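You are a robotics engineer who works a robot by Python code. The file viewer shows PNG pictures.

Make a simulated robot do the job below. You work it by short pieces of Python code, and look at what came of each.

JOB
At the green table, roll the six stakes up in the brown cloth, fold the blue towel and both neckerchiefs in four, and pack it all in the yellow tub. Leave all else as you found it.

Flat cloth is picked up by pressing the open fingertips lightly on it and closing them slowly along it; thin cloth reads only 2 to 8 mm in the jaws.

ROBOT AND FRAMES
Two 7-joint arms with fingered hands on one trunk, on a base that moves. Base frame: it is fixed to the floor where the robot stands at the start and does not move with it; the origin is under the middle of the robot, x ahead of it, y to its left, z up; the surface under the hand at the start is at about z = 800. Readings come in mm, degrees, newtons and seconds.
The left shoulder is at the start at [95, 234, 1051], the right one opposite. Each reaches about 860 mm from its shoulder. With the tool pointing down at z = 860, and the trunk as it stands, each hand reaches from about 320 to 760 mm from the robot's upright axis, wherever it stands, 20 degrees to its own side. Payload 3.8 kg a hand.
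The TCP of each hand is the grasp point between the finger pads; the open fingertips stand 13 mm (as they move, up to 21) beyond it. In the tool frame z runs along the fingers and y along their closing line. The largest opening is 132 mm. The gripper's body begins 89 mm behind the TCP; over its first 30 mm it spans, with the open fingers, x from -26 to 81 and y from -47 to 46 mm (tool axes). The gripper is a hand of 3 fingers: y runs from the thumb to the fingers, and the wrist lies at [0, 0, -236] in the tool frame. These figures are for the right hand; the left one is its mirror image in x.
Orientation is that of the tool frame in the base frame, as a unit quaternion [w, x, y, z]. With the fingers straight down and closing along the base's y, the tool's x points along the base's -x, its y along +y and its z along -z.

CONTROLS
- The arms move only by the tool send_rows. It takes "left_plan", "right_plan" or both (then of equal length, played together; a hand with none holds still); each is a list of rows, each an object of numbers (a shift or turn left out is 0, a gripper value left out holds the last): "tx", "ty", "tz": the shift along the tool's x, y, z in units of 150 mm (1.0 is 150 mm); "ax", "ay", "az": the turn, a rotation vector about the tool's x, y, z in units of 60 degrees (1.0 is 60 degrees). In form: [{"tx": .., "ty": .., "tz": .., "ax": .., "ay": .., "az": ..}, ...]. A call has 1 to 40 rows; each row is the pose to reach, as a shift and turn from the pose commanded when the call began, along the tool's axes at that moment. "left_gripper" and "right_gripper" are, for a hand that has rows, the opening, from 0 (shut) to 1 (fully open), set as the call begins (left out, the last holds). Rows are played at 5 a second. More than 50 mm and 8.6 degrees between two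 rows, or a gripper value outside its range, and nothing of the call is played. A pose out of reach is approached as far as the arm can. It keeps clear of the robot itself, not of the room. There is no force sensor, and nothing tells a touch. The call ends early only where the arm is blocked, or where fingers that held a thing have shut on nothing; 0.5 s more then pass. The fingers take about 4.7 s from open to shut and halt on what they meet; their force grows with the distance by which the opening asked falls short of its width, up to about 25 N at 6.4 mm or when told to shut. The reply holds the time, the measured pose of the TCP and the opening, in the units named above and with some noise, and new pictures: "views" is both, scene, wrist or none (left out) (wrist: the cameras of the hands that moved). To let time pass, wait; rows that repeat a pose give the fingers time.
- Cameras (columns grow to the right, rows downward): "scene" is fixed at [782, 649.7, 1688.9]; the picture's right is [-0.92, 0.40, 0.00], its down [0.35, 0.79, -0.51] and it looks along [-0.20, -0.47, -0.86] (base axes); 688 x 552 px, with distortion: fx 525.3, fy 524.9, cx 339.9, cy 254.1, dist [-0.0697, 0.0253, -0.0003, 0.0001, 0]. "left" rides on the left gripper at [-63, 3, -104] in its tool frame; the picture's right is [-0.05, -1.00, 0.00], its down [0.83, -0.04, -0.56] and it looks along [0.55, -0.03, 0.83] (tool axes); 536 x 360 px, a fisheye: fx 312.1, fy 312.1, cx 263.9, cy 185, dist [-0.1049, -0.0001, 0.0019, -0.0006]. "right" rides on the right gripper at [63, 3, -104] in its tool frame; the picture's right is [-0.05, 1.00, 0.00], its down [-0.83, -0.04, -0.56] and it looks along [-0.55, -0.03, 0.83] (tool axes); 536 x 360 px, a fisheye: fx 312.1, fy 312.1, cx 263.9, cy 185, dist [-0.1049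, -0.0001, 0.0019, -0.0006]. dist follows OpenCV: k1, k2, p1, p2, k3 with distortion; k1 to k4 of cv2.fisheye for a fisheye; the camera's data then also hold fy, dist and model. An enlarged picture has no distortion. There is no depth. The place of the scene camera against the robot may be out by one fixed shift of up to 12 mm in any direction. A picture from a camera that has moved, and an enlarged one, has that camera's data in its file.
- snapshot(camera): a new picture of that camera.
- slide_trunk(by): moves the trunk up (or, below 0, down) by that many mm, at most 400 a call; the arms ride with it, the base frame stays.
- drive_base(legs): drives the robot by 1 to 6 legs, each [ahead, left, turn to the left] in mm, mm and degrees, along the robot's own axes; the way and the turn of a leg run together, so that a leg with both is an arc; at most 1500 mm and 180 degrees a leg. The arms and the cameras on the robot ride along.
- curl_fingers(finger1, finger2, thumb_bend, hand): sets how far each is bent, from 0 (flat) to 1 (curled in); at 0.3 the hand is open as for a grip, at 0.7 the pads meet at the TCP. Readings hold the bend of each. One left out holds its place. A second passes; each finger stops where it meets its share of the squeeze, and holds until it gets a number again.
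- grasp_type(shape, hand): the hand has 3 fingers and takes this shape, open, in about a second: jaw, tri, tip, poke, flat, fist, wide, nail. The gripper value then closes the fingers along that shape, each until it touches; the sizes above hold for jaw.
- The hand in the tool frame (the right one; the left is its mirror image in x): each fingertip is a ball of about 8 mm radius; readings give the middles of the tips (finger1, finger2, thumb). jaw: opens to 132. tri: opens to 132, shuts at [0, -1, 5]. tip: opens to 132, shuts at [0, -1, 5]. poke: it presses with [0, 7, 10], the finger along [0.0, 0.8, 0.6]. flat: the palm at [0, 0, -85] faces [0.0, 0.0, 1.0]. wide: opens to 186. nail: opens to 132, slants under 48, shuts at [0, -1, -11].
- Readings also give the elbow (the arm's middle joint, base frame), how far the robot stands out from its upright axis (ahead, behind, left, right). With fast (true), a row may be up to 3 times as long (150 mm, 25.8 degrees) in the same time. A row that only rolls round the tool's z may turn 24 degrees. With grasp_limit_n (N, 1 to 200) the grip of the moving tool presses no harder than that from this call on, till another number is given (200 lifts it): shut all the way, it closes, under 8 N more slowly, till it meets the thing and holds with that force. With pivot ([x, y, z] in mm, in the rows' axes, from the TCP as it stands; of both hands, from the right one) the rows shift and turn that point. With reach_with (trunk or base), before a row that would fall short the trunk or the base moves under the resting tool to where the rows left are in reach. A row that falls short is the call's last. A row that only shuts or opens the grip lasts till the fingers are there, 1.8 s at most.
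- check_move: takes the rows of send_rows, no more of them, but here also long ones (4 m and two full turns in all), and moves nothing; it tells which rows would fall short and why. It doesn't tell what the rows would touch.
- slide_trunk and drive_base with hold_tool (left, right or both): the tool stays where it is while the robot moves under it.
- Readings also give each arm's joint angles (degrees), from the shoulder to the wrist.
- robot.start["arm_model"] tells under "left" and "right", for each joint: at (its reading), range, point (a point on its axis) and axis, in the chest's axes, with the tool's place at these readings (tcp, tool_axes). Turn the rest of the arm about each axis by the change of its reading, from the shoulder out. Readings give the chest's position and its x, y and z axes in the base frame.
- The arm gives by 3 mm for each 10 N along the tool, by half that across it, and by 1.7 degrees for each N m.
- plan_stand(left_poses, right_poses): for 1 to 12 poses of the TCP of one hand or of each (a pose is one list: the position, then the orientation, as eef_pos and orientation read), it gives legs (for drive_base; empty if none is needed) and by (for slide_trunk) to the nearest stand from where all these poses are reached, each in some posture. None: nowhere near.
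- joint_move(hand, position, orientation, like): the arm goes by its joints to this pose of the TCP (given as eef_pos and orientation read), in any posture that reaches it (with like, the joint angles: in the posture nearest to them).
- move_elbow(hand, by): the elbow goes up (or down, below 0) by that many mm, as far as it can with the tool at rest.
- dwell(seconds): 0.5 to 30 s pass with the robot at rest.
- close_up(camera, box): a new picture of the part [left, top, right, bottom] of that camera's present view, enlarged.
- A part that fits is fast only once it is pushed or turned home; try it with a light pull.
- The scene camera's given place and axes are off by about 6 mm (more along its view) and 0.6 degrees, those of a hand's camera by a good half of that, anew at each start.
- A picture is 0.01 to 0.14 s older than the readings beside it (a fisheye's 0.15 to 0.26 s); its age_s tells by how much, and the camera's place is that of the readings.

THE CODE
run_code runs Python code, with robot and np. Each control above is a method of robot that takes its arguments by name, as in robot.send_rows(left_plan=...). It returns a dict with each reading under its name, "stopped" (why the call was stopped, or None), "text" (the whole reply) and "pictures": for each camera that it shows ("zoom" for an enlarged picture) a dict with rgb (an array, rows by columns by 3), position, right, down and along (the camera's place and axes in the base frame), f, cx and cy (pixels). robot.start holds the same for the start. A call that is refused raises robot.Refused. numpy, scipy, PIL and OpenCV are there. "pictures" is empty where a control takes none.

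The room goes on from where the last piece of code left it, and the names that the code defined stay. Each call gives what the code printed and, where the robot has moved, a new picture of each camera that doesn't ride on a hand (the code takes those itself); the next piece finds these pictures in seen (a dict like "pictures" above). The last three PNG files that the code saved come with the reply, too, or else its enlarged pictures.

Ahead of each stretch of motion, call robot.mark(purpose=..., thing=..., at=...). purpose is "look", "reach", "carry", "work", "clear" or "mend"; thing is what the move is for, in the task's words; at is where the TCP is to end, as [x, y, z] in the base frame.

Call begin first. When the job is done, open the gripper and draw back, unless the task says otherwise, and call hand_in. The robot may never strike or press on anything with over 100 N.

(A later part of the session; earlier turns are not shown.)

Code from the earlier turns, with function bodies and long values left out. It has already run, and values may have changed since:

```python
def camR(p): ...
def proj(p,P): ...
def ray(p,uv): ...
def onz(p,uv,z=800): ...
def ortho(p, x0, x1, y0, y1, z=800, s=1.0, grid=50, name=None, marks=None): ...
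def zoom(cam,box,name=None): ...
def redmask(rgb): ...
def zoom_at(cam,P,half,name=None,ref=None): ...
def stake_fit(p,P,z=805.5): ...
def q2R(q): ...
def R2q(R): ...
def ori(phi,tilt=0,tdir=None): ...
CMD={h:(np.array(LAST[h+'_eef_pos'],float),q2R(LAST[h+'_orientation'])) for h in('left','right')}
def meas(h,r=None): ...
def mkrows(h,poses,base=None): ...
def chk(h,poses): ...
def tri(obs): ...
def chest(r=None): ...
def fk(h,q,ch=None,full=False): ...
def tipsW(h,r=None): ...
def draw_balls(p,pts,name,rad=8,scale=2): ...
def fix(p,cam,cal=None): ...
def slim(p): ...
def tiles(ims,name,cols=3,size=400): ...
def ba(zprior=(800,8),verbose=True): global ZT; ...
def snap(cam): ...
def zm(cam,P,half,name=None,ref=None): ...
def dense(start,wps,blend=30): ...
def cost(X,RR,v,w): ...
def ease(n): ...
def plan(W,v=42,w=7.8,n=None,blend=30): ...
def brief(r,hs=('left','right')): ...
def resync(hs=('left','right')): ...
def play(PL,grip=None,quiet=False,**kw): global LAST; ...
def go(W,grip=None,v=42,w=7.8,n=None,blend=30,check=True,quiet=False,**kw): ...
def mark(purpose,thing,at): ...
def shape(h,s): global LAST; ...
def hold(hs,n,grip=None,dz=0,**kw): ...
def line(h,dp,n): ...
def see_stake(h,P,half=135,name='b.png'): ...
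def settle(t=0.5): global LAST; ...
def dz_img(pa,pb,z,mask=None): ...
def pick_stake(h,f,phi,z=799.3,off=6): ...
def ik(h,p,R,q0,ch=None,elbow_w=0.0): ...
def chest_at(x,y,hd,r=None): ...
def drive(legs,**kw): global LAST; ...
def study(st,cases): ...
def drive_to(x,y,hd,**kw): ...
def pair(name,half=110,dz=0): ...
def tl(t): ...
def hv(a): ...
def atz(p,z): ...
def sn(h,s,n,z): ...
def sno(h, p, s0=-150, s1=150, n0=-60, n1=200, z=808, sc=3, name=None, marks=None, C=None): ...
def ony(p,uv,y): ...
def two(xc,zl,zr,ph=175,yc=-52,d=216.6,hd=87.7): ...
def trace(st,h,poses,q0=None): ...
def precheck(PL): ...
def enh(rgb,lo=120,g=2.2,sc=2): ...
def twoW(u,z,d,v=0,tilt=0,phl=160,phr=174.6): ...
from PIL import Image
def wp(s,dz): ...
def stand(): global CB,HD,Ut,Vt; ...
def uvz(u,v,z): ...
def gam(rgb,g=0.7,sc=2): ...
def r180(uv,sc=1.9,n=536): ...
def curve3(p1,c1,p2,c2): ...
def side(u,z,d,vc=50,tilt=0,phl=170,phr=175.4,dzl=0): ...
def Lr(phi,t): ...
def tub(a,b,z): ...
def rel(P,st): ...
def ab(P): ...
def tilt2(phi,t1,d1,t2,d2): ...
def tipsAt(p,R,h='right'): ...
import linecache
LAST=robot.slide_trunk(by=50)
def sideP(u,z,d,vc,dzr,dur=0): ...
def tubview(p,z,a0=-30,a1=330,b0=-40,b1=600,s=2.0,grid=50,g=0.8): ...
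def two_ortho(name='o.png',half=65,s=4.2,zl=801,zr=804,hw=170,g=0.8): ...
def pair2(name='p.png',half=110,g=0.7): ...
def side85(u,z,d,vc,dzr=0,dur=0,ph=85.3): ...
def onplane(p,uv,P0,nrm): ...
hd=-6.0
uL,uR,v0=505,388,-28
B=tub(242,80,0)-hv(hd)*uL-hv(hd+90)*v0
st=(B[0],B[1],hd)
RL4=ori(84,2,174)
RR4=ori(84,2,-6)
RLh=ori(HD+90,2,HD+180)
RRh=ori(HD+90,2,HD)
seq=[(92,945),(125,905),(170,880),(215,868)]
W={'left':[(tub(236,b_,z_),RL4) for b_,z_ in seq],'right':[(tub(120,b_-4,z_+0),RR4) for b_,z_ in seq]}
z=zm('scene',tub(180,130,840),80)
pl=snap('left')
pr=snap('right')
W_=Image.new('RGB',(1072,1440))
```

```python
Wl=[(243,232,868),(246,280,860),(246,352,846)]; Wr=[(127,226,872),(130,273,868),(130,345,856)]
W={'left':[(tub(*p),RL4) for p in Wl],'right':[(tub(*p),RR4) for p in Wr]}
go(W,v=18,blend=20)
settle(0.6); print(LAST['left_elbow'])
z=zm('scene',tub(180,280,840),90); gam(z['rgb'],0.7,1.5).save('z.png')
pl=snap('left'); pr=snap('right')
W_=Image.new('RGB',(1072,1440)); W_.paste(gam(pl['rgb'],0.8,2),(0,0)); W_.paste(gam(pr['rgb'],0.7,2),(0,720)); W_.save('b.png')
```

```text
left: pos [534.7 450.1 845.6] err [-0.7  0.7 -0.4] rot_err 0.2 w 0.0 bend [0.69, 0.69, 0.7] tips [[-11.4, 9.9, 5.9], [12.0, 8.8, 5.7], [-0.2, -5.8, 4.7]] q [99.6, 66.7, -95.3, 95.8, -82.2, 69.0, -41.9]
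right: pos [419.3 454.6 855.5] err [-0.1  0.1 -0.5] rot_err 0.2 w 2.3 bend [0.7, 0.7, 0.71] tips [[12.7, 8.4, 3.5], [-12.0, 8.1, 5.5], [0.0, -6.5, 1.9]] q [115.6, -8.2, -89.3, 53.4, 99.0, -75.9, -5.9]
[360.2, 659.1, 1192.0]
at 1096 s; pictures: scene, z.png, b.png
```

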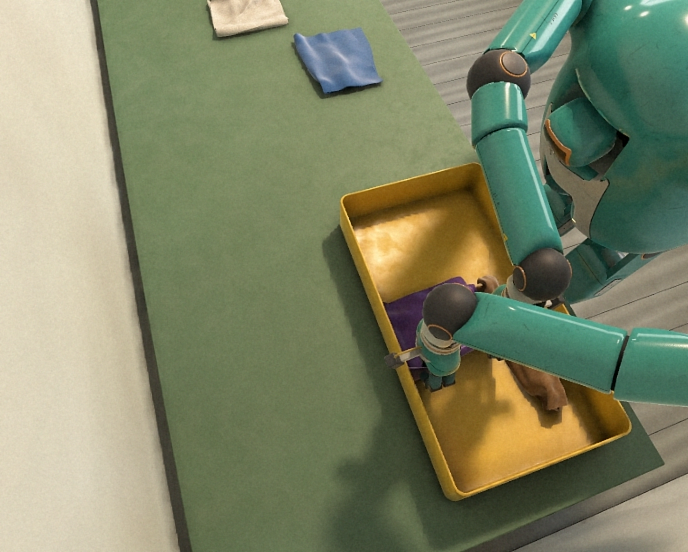

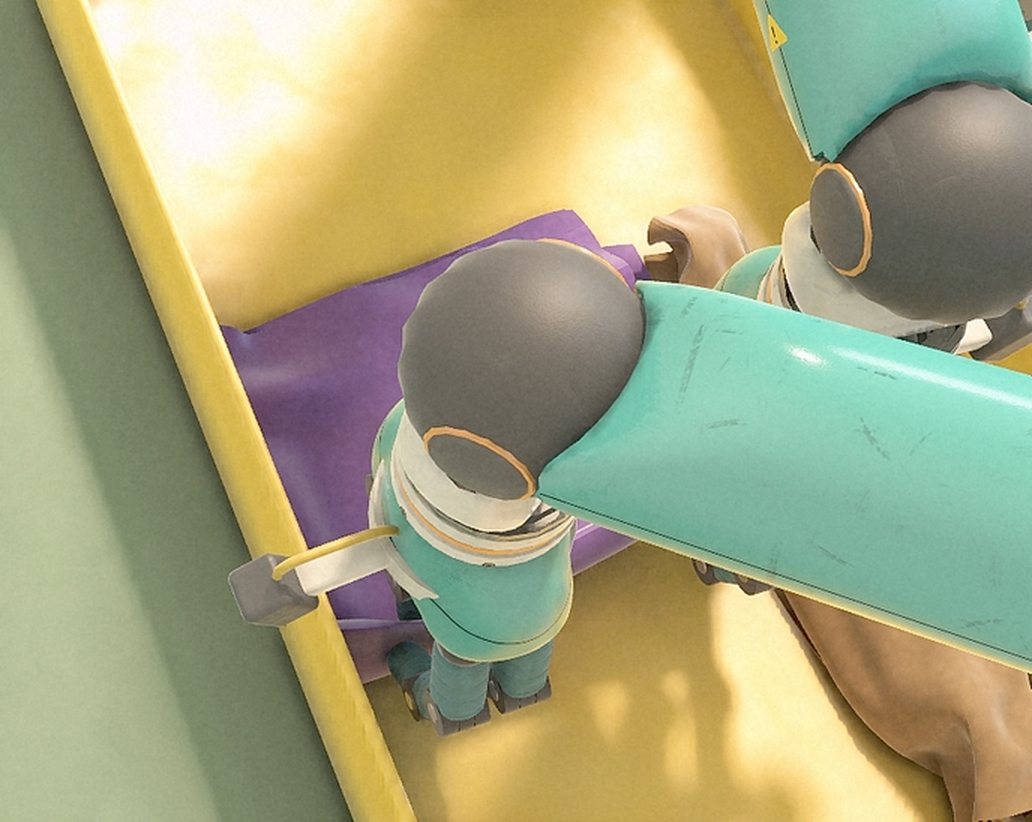

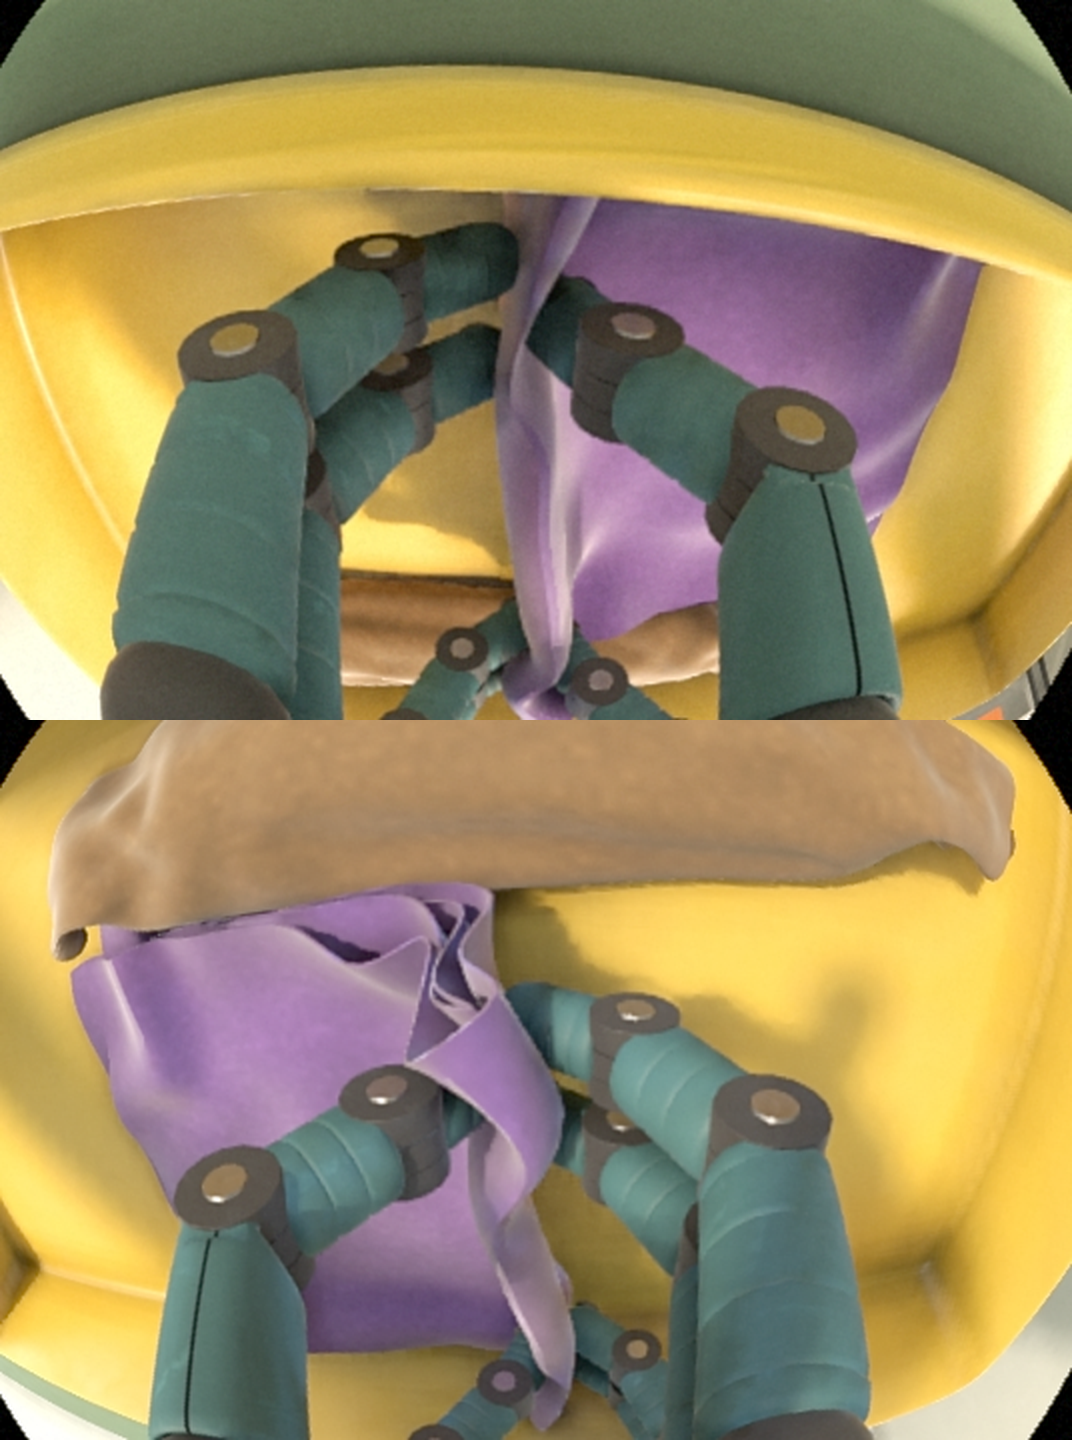

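```python
RLf=tilt2(84,4,84,2,174); RRf=tilt2(84,4,84,2,-6)
go({'left':[(tub(246,366,830),RLf)],'right':[(tub(131,364,835),RRf)]},v=12,quiet=True)
mark('clear','purple neckerchief',tub(135,340,960))
n=9
rl=[(tub(246,366+2.2*max(0,i-1),830+0.8*i),tilt2(84,4+0.5*i,84,2,174)) for i in range(n)]
rr=[(tub(131,364+2.2*max(0,i-1),835+0.8*i),tilt2(84,4+0.5*i,84,2,-6)) for i in range(n)]
ok=precheck({'left':rl,'right':rr}); print(ok)
play({'left':rl,'right':rr},{'left':46,'right':46},quiet=True)
W={'left':[(tub(245,388,862),tilt2(84,8,84,2,174)),(tub(243,375,915),RL4),(tub(245,270,975),RL4)],'right':[(tub(132,386,867),tilt2(84,8,84,2,-6)),(tub(130,362,918),RRf),(tub(120,190,975),RR4)]}
go(W,v=26,blend=15)
settle(0.6)
z=zm('scene',tub(180,290,820),90); gam(z['rgb'],0.7,1.5).save('z.png')
pl=snap('left'); pr=snap('right')
W_=Image.new('RGB',(1072,1440)); W_.paste(gam(pl['rgb'],0.8,2),(0,0)); W_.paste(gam(pr['rgb'],0.7,2),(0,720)); W_.save('b.png')
```

```text
True
left: pos [525.4 368.4 975.1] err [-0.5  0.5  0.1] rot_err 0.3 w 45.4 bend [0.56, 0.56, 0.56] tips [[-11.7, 30.7, 5.1], [11.4, 31.0, 6.3], [-0.2, -32.6, 4.0]] q [113.9, 61.1, -91.0, 95.5, -72.6, 81.8, -34.1]
right: pos [392.7 302.5 974.8] err [-0.5  1.1 -0.2] rot_err 0.3 w 45.4 bend [0.56, 0.56, 0.57] tips [[11.2, 30.4, 5.1], [-12.1, 31.2, 5.2], [-0.3, -31.9, 4.2]] q [121.1, 26.7, -83.4, 98.3, 103.0, -80.1, 5.6]
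at 1103 s; pictures: scene, z.png, b.png
```

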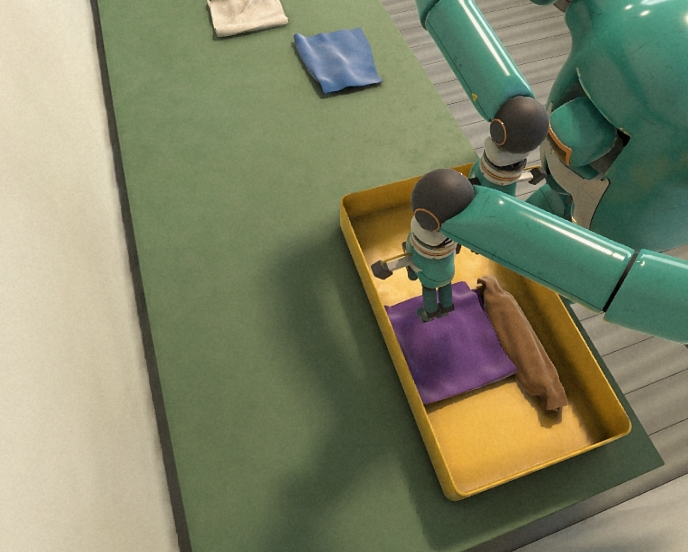

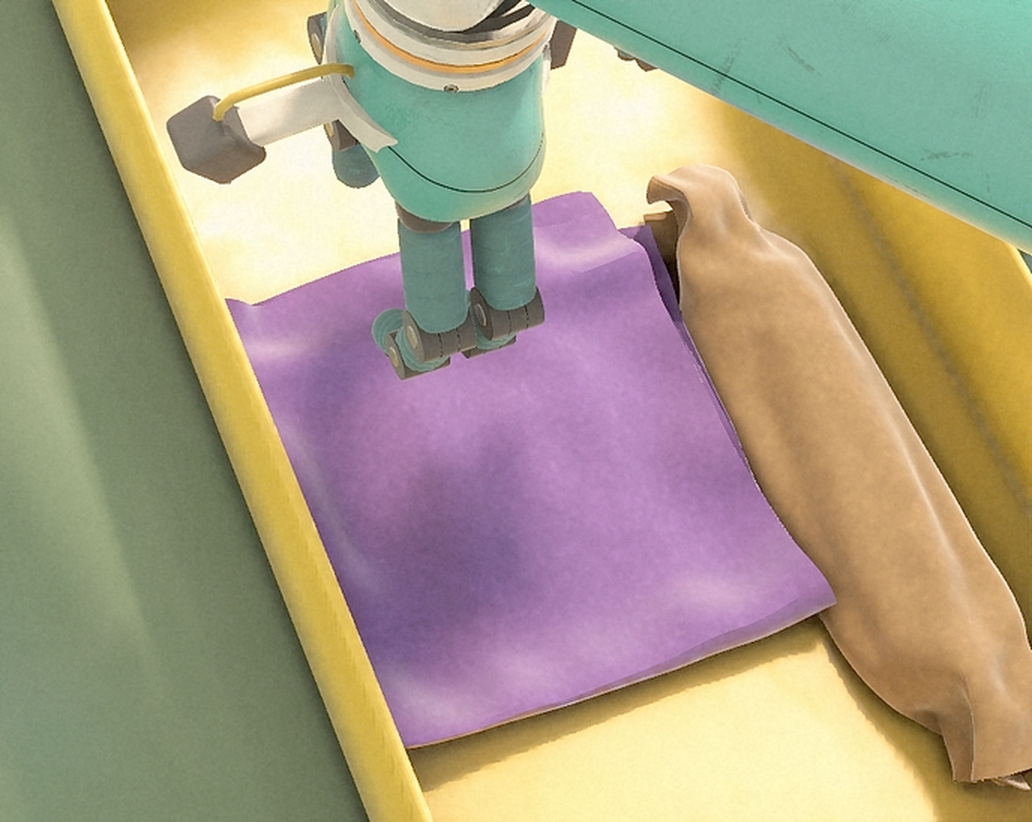

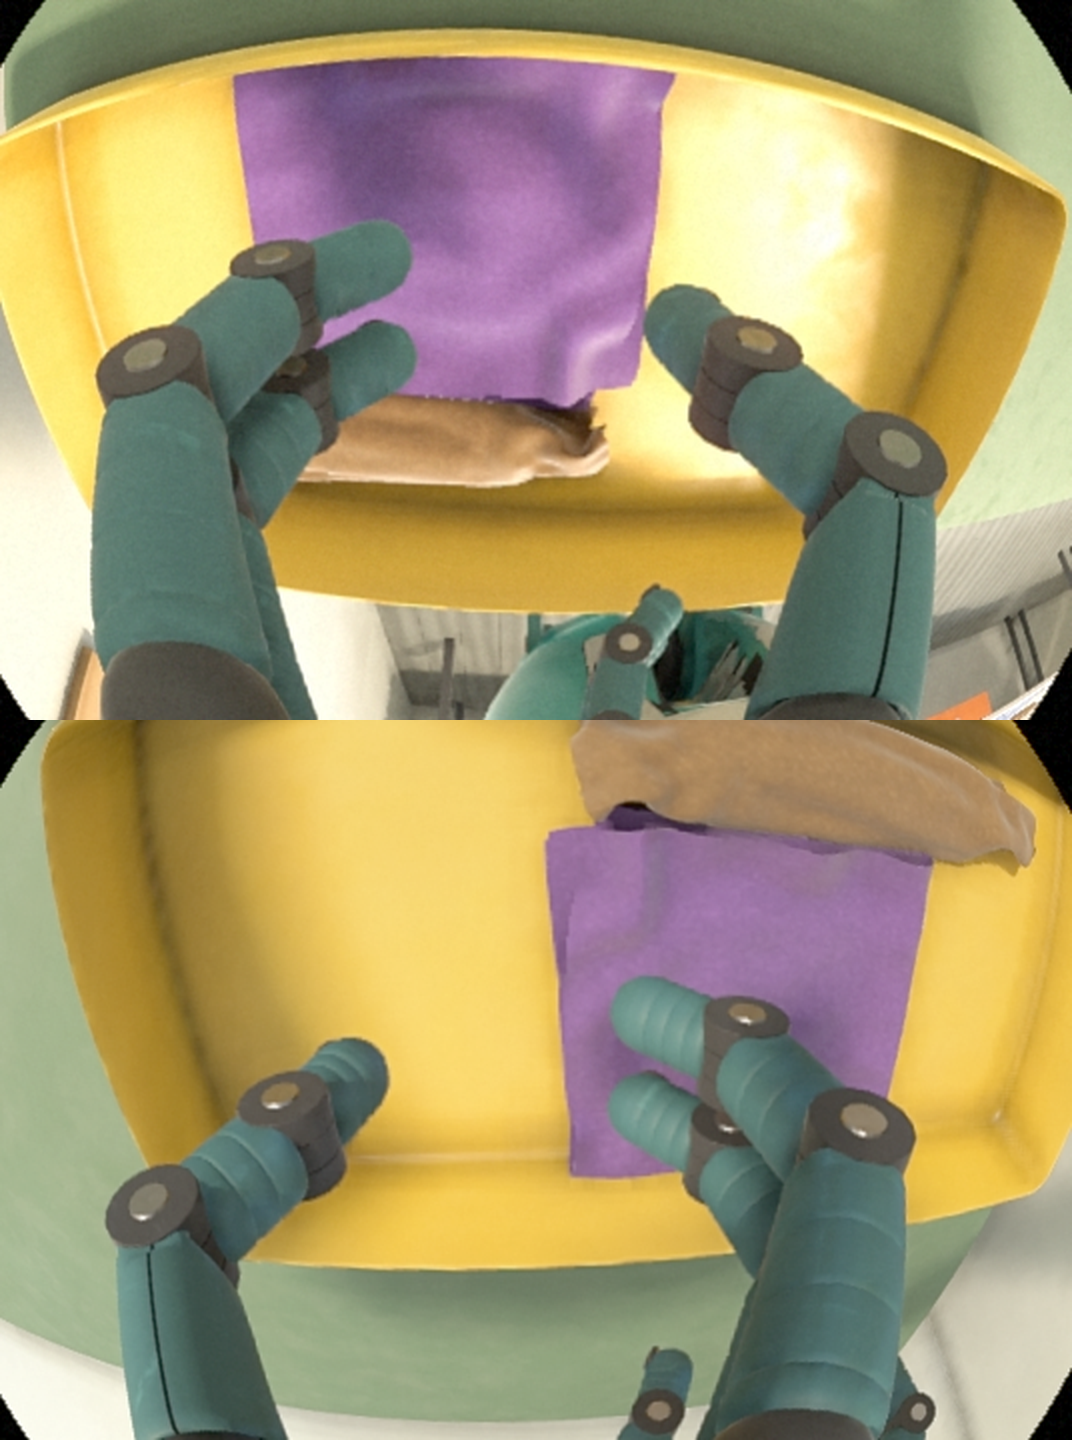

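```python
print([ab(x) for x in onz(pr,[np.array([548,112])/2,np.array([572,455])/2,np.array([932,145])/2,np.array([610,92])/2],810)])
zt=zm('scene',np.array([335,-360,812.]),52); gam(zt['rgb'],0.7,1.5).save('a.png'); ZT=zt
zw=zm('scene',np.array([505,-635,812.]),50); Image.fromarray(np.array(enh(zw['rgb']))).resize((1032,822),Image.LANCZOS).save('b.png'); ZW=zw
ortho(zt,210,460,-520,-210,810,3,20,'o.png')
```

```text
[(104.4, 206.8), (303.1, 214.2), (104.6, 413.9), (95.4, 234.0)]
at 1103 s; pictures: a.png, b.png, o.png
```

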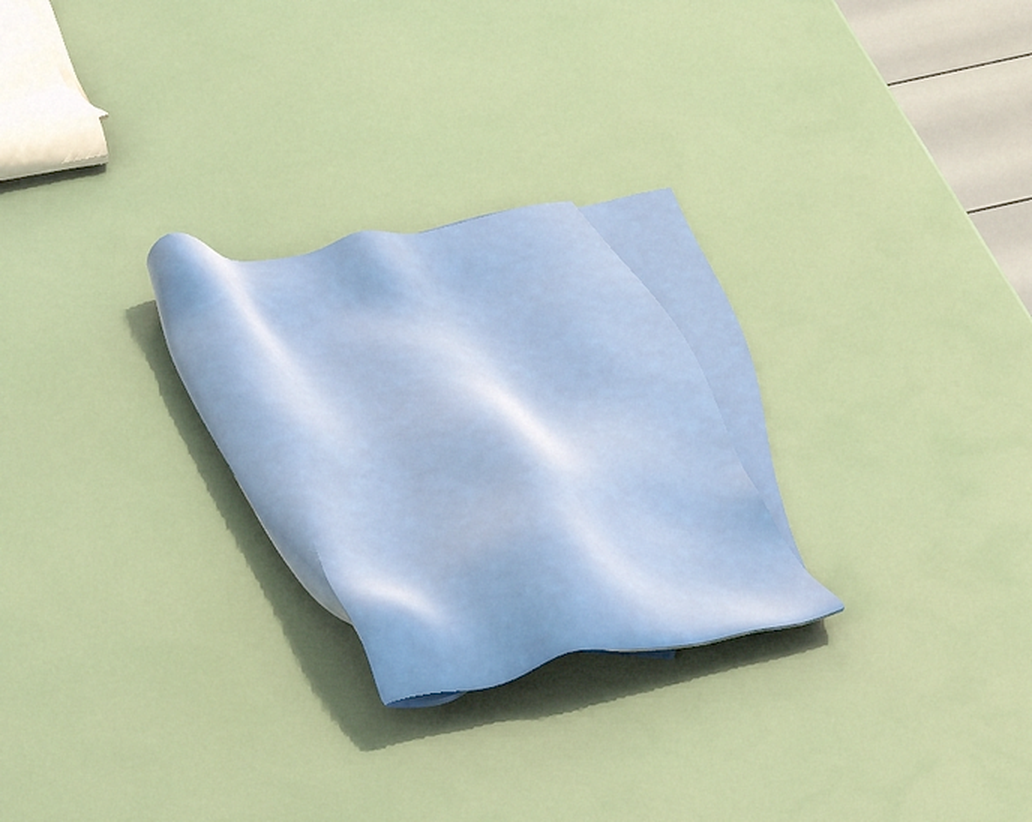

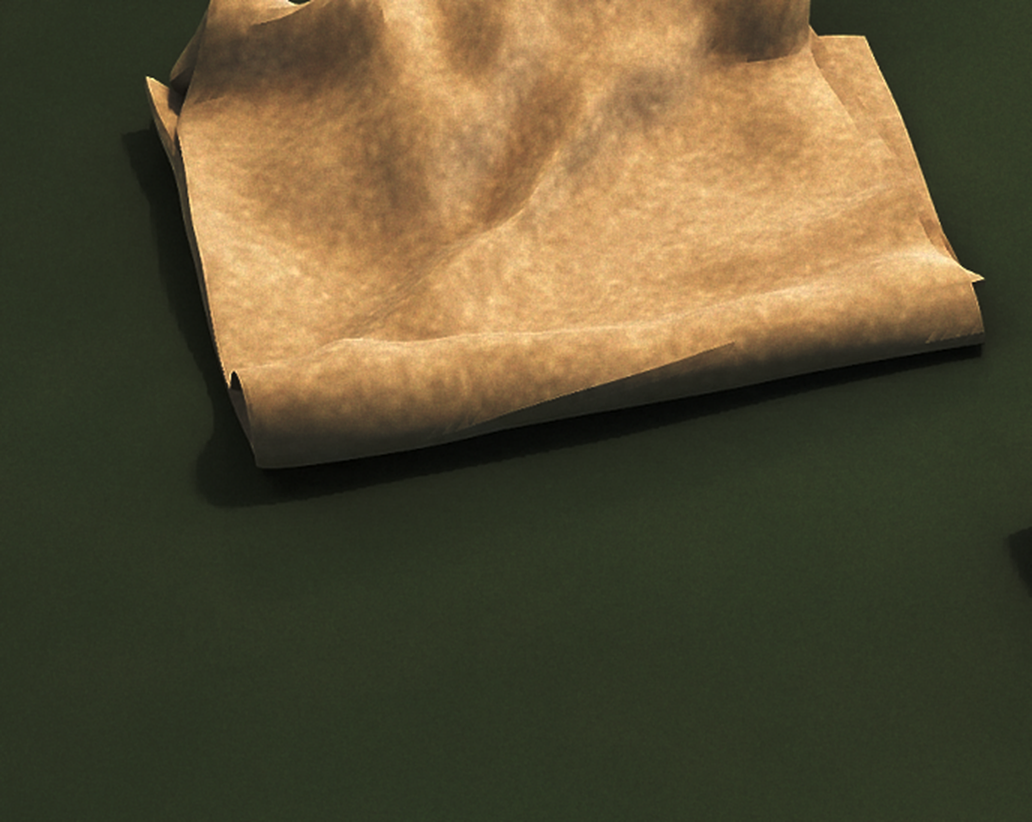

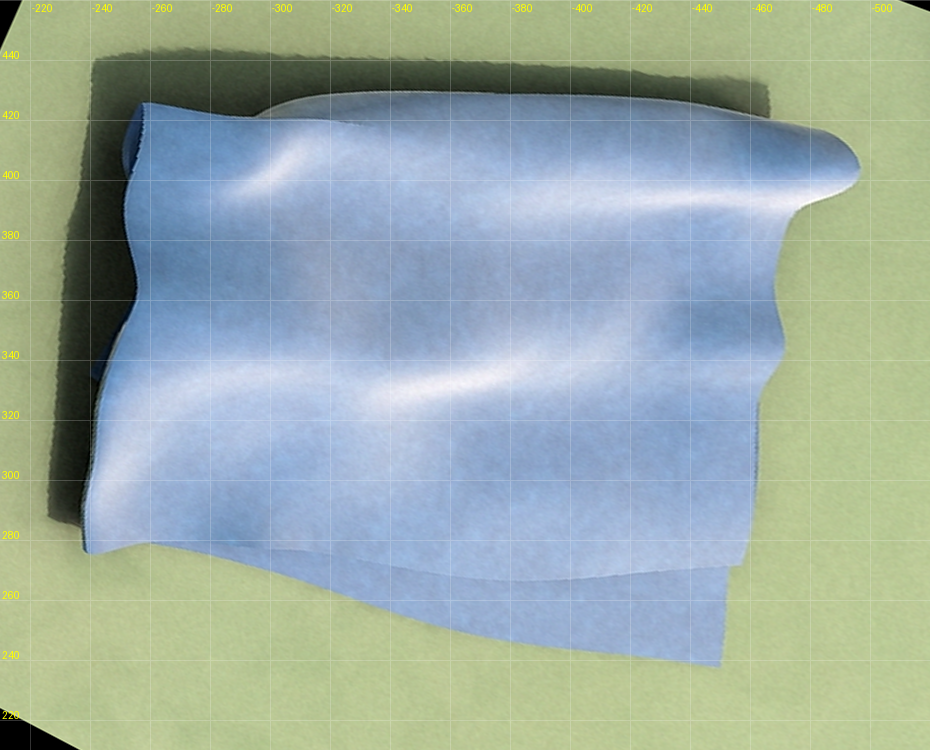

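```python
out=''
for i in range(95,174):
    s=''.join(linecache.cache['code%d'%i][2])
    if ('go(' in s or 'play(' in s) and ('towel' in s):
        L=[l for l in s.splitlines() if not any(w in l for w in ('.save(','ortho(','snap(','Image.new','precheck','ims','settle','print('))]
        out+='##### %d\n'%i+'\n'.join(L)+'\n'
print(len(out)); print(out[:7800])
```

```text
2136
##### 122
mark('reach','blue towel',(200,-463,813))
drive_to(-110,-432,-5.3)
go({'left':[((390,-400,960),ori(135)),((468,-498,945),ori(83))],'right':[((235,-560,945),ori(135)),((202,-468,945),ori(83))]},grip={'left':34,'right':34})
##### 123
RW=ori(84)
PT={'left':np.array([480,-490,0.]),'right':np.array([203,-457,0.])}
mark('reach','blue towel',atz(PT['right'],813))
go({'left':[(atz(PT['left'],850),RW),(atz(PT['left'],822),RW)],'right':[(atz(PT['right'],850),RW),(atz(PT['right'],824),RW)]},v=34,quiet=True)
r=play({'left':[(atz(PT['left'],z),RW) for z in (817,813,811.5)],'right':[(atz(PT['right'],z),RW) for z in (819,815,813.5)]})
##### 125
mark('work','fold the blue towel',(232,-228,817))
Vt=hv(85.3); Ut=hv(-4.7)
P0={'left':PT['left']+Ut*2+Vt*3,'right':PT['right']+Ut*(-1)+Vt*(-3)}
go({h:[(atz(PT[h]+Ut*SG[h],850),RW),(atz(P0[h]-Vt*5+Ut*6,960),RW),(atz(P0[h]-Vt*14+Ut*8,1042+zo[h]*0.7),RW)] for h in SG},v=30)
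pz=zm('scene',(340,-400,900),110,name='c.png')
##### 128
mark('reach','blue towel',(335,-460,815))
W={}
for h in SG:
    p,R=CMD[h]
    W[h]=[(p+Vt*2+Z*0.5,R),(p+Vt*6+Z*3,R),(p+Vt*10+Z*9,R),(p+Vt*12+Z*22,R),(p+Vt*12+Z*42,R)]
play(W,grip={'left':44,'right':44},quiet=True)
go({'left':[((470,-262,935),ori(110)),((372,-282,945),ori(175))],'right':[((240,-380,935),ori(115)),((345,-475,945),ori(175))]})
##### 130
mark('work','fold the blue towel',(362,-452,822))
Ut=hv(-3.5)
B={h:PT[h]+Vt*SG[h]*1.5 for h in SG}
go({h:[(atz(B[h],850+zo[h]),RT),(atz(B[h]-Ut*25,930+zo[h]),RT),(atz(B[h]-Ut*90,990+zo[h]),RT),(atz(B[h]-Ut*145,995+zo[h]),RT)] for h in SG},v=30)
pz=zm('scene',(230,-360,900),110,name='c.png')
##### 131
B={h:atz(CMD[h][0],0) for h in SG}
pth=[(8,976),(55,950),(115,893),(160,843),(180,822)]
go({h:[(atz(B[h]+Ut*d,z+zo[h]*0.7),RT) for d,z in pth] for h in SG},v=28,blend=18)
mark('clear','blue towel',(420,-460,940))
W={}
for h in SG:
    p,R=CMD[h]
    W[h]=[(p+Ut*2+Z*0.5,R),(p+Ut*6+Z*3,R),(p+Ut*11+Z*9,R),(p+Ut*15+Z*22,R),(p+Ut*18+Z*45,R),(p+Ut*20+Z*75,R),(p+Ut*22+Z*105,R),(p+Ut*23+Z*130,R),(p+Ut*24+Z*142,R)]
play(W,grip={'left':30,'right':30},quiet=True)
pz=zm('scene',(600,-700,820),70,name='w.png')
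at 1103 s; pictures: none, as the robot has not moved
```

```python
z1=zm('scene',np.array([350,-245,812.]),30); gam(z1['rgb'],0.5,1.5).save('a.png')
z2=zm('scene',np.array([290,-440,812.]),28); gam(z2['rgb'],0.9,1.5).save('b.png')
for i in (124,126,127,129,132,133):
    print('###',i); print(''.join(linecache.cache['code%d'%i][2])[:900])
```

```text
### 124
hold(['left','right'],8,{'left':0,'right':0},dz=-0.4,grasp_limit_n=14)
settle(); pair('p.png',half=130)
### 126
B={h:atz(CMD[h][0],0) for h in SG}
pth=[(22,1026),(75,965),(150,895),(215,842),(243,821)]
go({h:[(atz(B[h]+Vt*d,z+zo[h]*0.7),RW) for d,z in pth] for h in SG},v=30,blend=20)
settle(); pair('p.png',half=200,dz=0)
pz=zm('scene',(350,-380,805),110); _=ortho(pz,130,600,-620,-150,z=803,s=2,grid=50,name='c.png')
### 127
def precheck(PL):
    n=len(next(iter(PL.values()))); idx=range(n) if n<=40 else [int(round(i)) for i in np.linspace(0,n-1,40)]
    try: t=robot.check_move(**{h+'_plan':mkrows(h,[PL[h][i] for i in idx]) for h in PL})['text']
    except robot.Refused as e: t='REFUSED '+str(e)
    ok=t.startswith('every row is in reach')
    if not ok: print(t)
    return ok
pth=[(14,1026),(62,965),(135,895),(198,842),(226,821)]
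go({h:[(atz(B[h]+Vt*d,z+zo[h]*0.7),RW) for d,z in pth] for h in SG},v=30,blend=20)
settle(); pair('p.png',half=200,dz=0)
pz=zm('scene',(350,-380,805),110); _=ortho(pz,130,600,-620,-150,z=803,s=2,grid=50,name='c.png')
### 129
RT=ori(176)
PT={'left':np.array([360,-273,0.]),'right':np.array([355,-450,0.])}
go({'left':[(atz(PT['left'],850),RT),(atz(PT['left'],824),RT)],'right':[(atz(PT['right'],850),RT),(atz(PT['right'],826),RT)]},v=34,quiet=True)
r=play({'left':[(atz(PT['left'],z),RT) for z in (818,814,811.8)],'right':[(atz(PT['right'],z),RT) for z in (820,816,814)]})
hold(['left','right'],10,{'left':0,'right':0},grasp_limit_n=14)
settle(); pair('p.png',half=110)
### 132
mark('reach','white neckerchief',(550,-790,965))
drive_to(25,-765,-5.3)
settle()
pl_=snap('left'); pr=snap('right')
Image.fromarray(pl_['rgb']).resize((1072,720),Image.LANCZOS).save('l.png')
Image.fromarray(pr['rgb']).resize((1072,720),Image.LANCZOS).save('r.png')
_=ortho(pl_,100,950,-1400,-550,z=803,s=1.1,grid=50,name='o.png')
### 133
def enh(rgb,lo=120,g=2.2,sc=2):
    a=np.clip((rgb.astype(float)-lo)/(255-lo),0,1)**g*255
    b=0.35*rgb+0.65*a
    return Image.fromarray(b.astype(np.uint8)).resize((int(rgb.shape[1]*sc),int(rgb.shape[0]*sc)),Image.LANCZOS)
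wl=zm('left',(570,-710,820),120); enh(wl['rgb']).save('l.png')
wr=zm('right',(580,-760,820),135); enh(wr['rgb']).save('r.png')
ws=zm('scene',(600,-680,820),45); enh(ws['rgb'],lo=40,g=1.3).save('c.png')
at 1103 s; pictures: a.png, b.png
```

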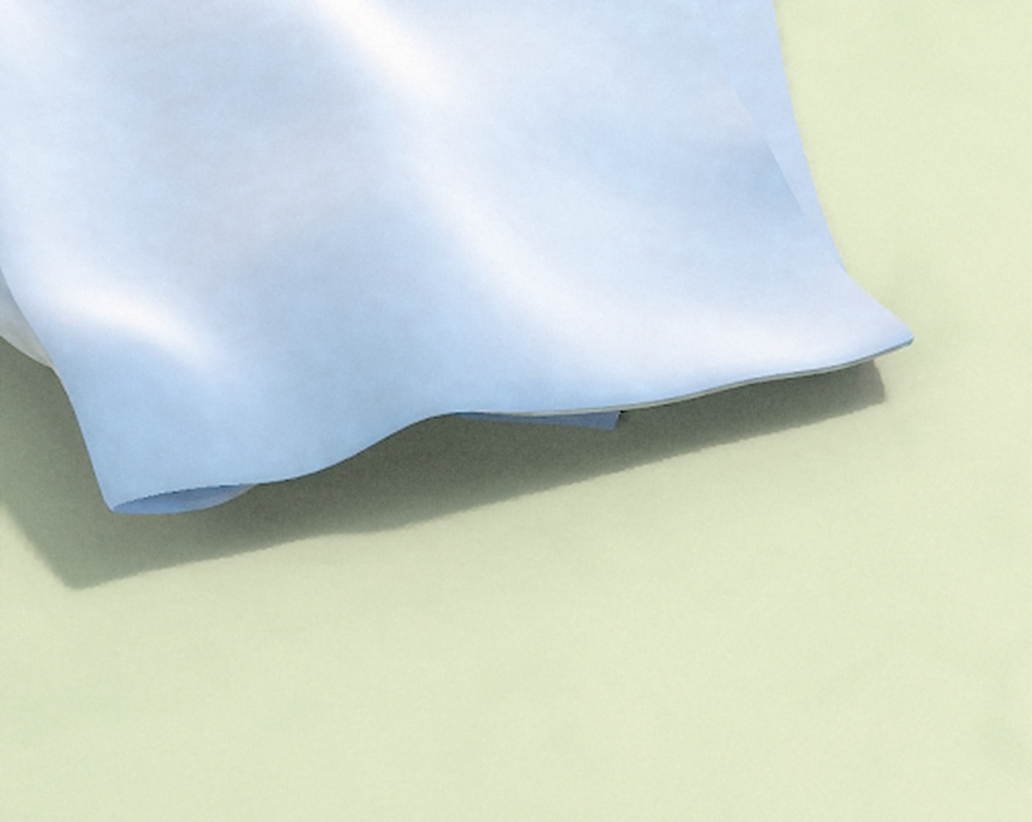

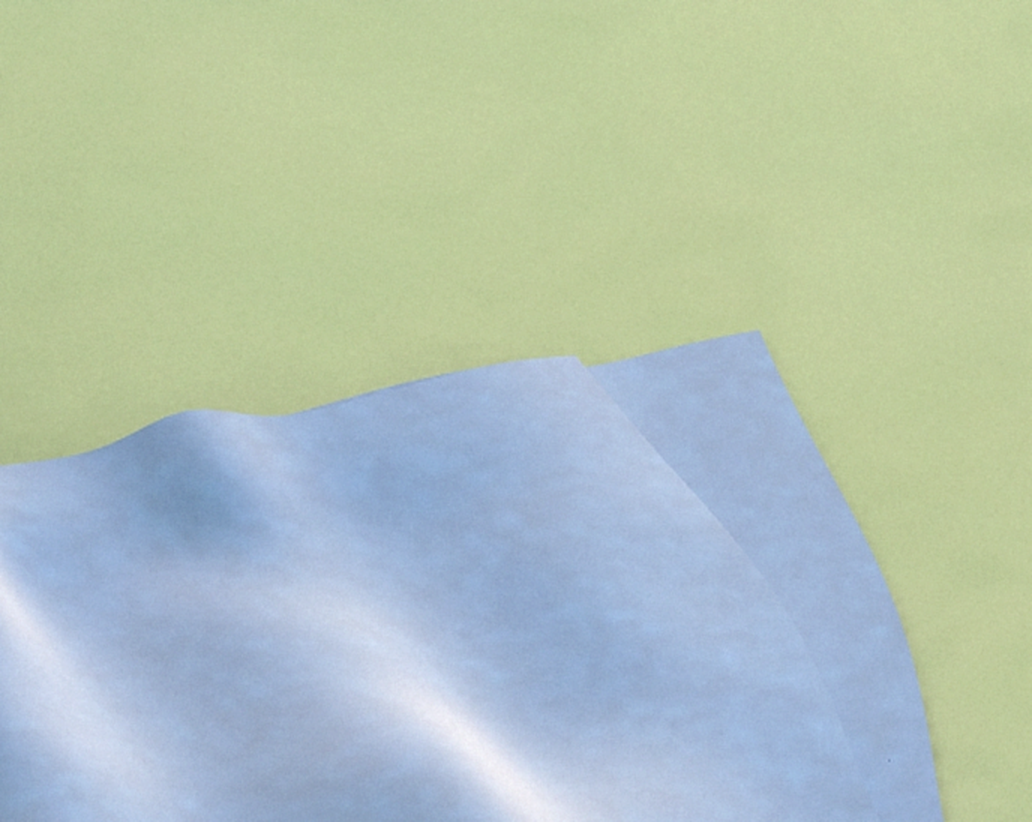

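```python
mark('reach','blue towel',[430,-435,835])
drive_to(-15,-345,-4.0); stand(); print(CMD['left'][0],CMD['right'][0])
RT1=ori(176,10,176)
W={'left':[(np.array([470,-225,945.]),ori(130,5,176)),(np.array([440,-205,890.]),RT1)],
   'right':[(np.array([385,-450,950.]),ori(130,5,176)),(np.array([400,-525,895.]),RT1)]}
go(W,grip={'left':66,'right':66},v=40,blend=25)
settle(0.6)
pl=snap('left'); pr=snap('right')
W_=Image.new('RGB',(1072,1440)); W_.paste(gam(pl['rgb'],0.8,2),(0,0)); W_.paste(gam(pr['rgb'],0.8,2),(0,720)); W_.save('b.png')
TL=zm('left',np.array([375,-250,815.]),150); gam(TL['rgb'],0.7,1.8).save('l.png')
TR=zm('right',np.array([365,-460,815.]),160); gam(TR['rgb'],0.7,1.8).save('r.png')
```

```text
base [-18.3, -352.1, -4.4] None 1109.3
left: pos [ 494.4 -222.6  975. ] err [0. 0. 0.] rot_err 0.0 w 45.4 bend [0.56, 0.56, 0.56] tips [[-11.7, 30.7, 5.1], [11.4, 31.0, 6.3], [-0.2, -32.6, 4.0]] q [113.8, 61.2, -91.0, 95.6, -72.6, 81.8, -34.1]
right: pos [ 364.6 -294.1  975.1] err [0. 0. 0.] rot_err 0.0 w 45.4 bend [0.56, 0.56, 0.57] tips [[11.2, 30.4, 5.1], [-12.1, 31.2, 5.2], [-0.3, -31.9, 4.2]] q [121.0, 26.8, -83.4, 98.2, 103.0, -80.2, 5.5]
[ 494.4 -222.6  975. ] [ 364.6 -294.1  975.1]
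left: pos [ 439.6 -206.2  889.4] err [-0.4 -1.2 -0.6] rot_err 0.4 w 65.0 bend [0.5, 0.5, 0.5] tips [[-11.6, 40.9, 4.8], [11.4, 39.0, 5.4], [-0.3, -41.7, 3.8]] q [110.7, 61.4, -102.2, 101.8, -70.0, 72.2, 56.4]
right: pos [ 399.8 -525.3  894.8] err [-0.2 -0.3 -0.2] rot_err 0.1 w 65.5 bend [0.5, 0.5, 0.5] tips [[11.8, 41.6, 5.5], [-12.0, 41.4, 4.9], [0.6, -42.1, 4.3]] q [97.4, 56.8, -80.6, 104.3, 100.6, -84.2, -113.2]
at 1113 s; pictures: scene, b.png, l.png, r.png
```

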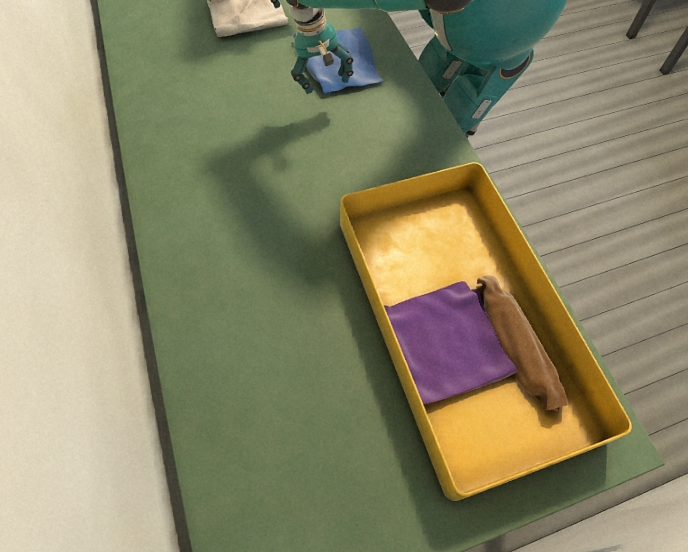

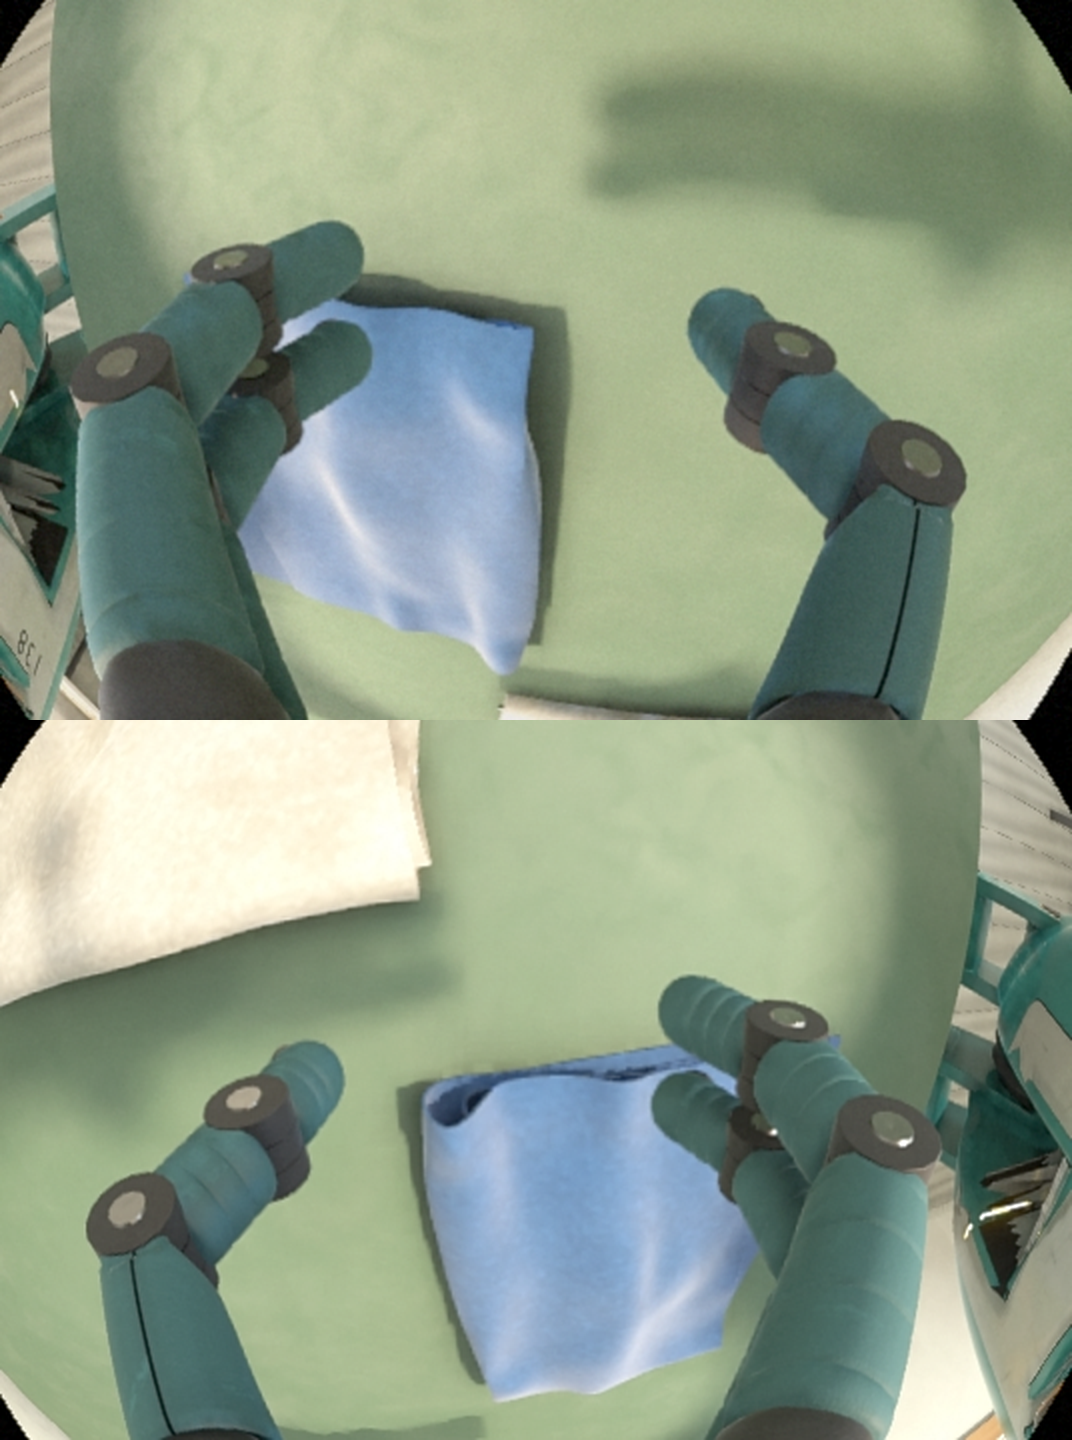

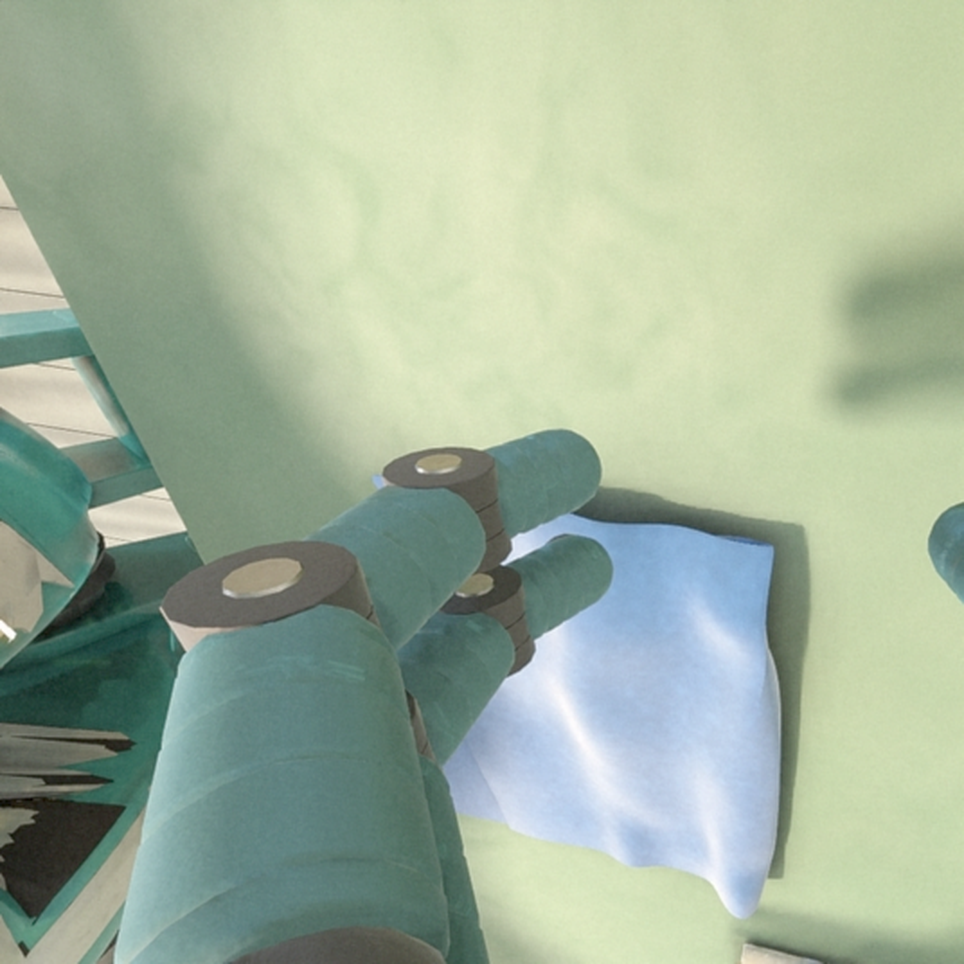

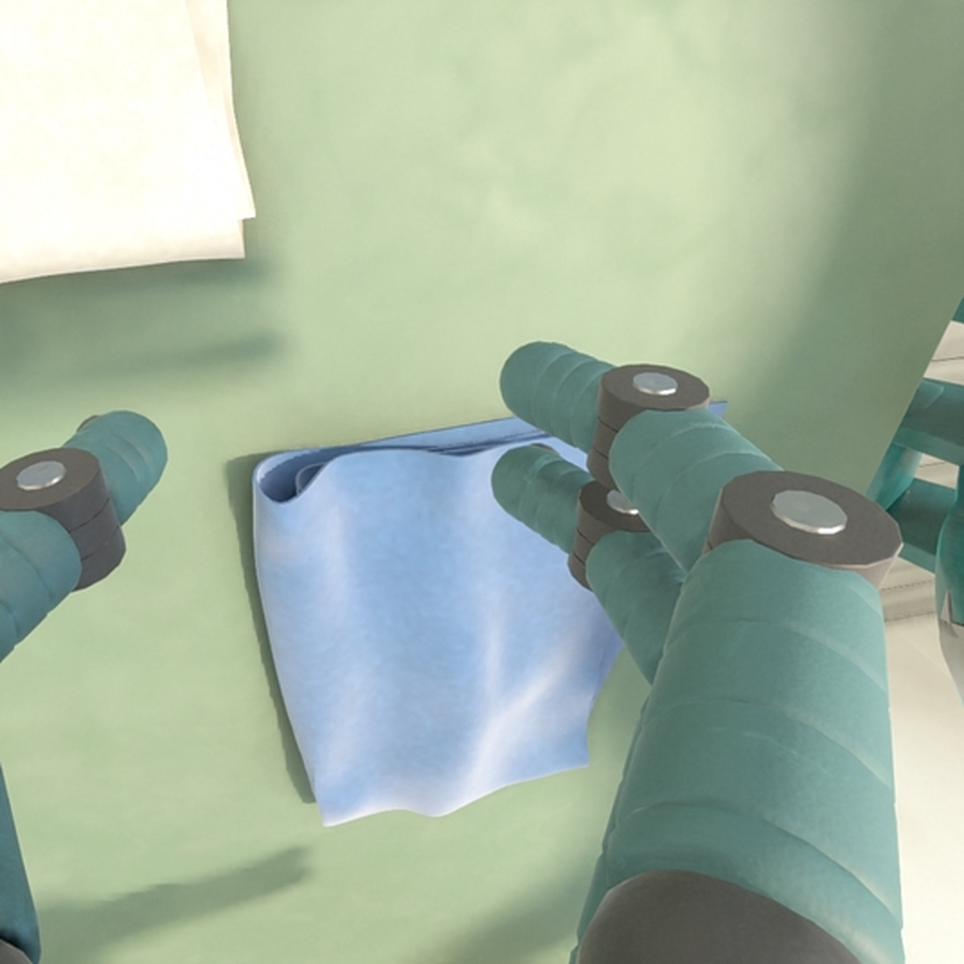

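```python
TR2=zm('right',np.array([375,-465,812.]),55); gam(TR2['rgb'],0.7,2).save('r.png')
TR3=zm('right',np.array([300,-455,808.]),55); gam(TR3['rgb'],0.7,1.7).save('r2.png')
TL2=zm('left',np.array([395,-250,820.]),60); gam(TL2['rgb'],0.6,1.6).save('l.png')
```

```text
at 1113 s; pictures: r.png, r2.png, l.png
```

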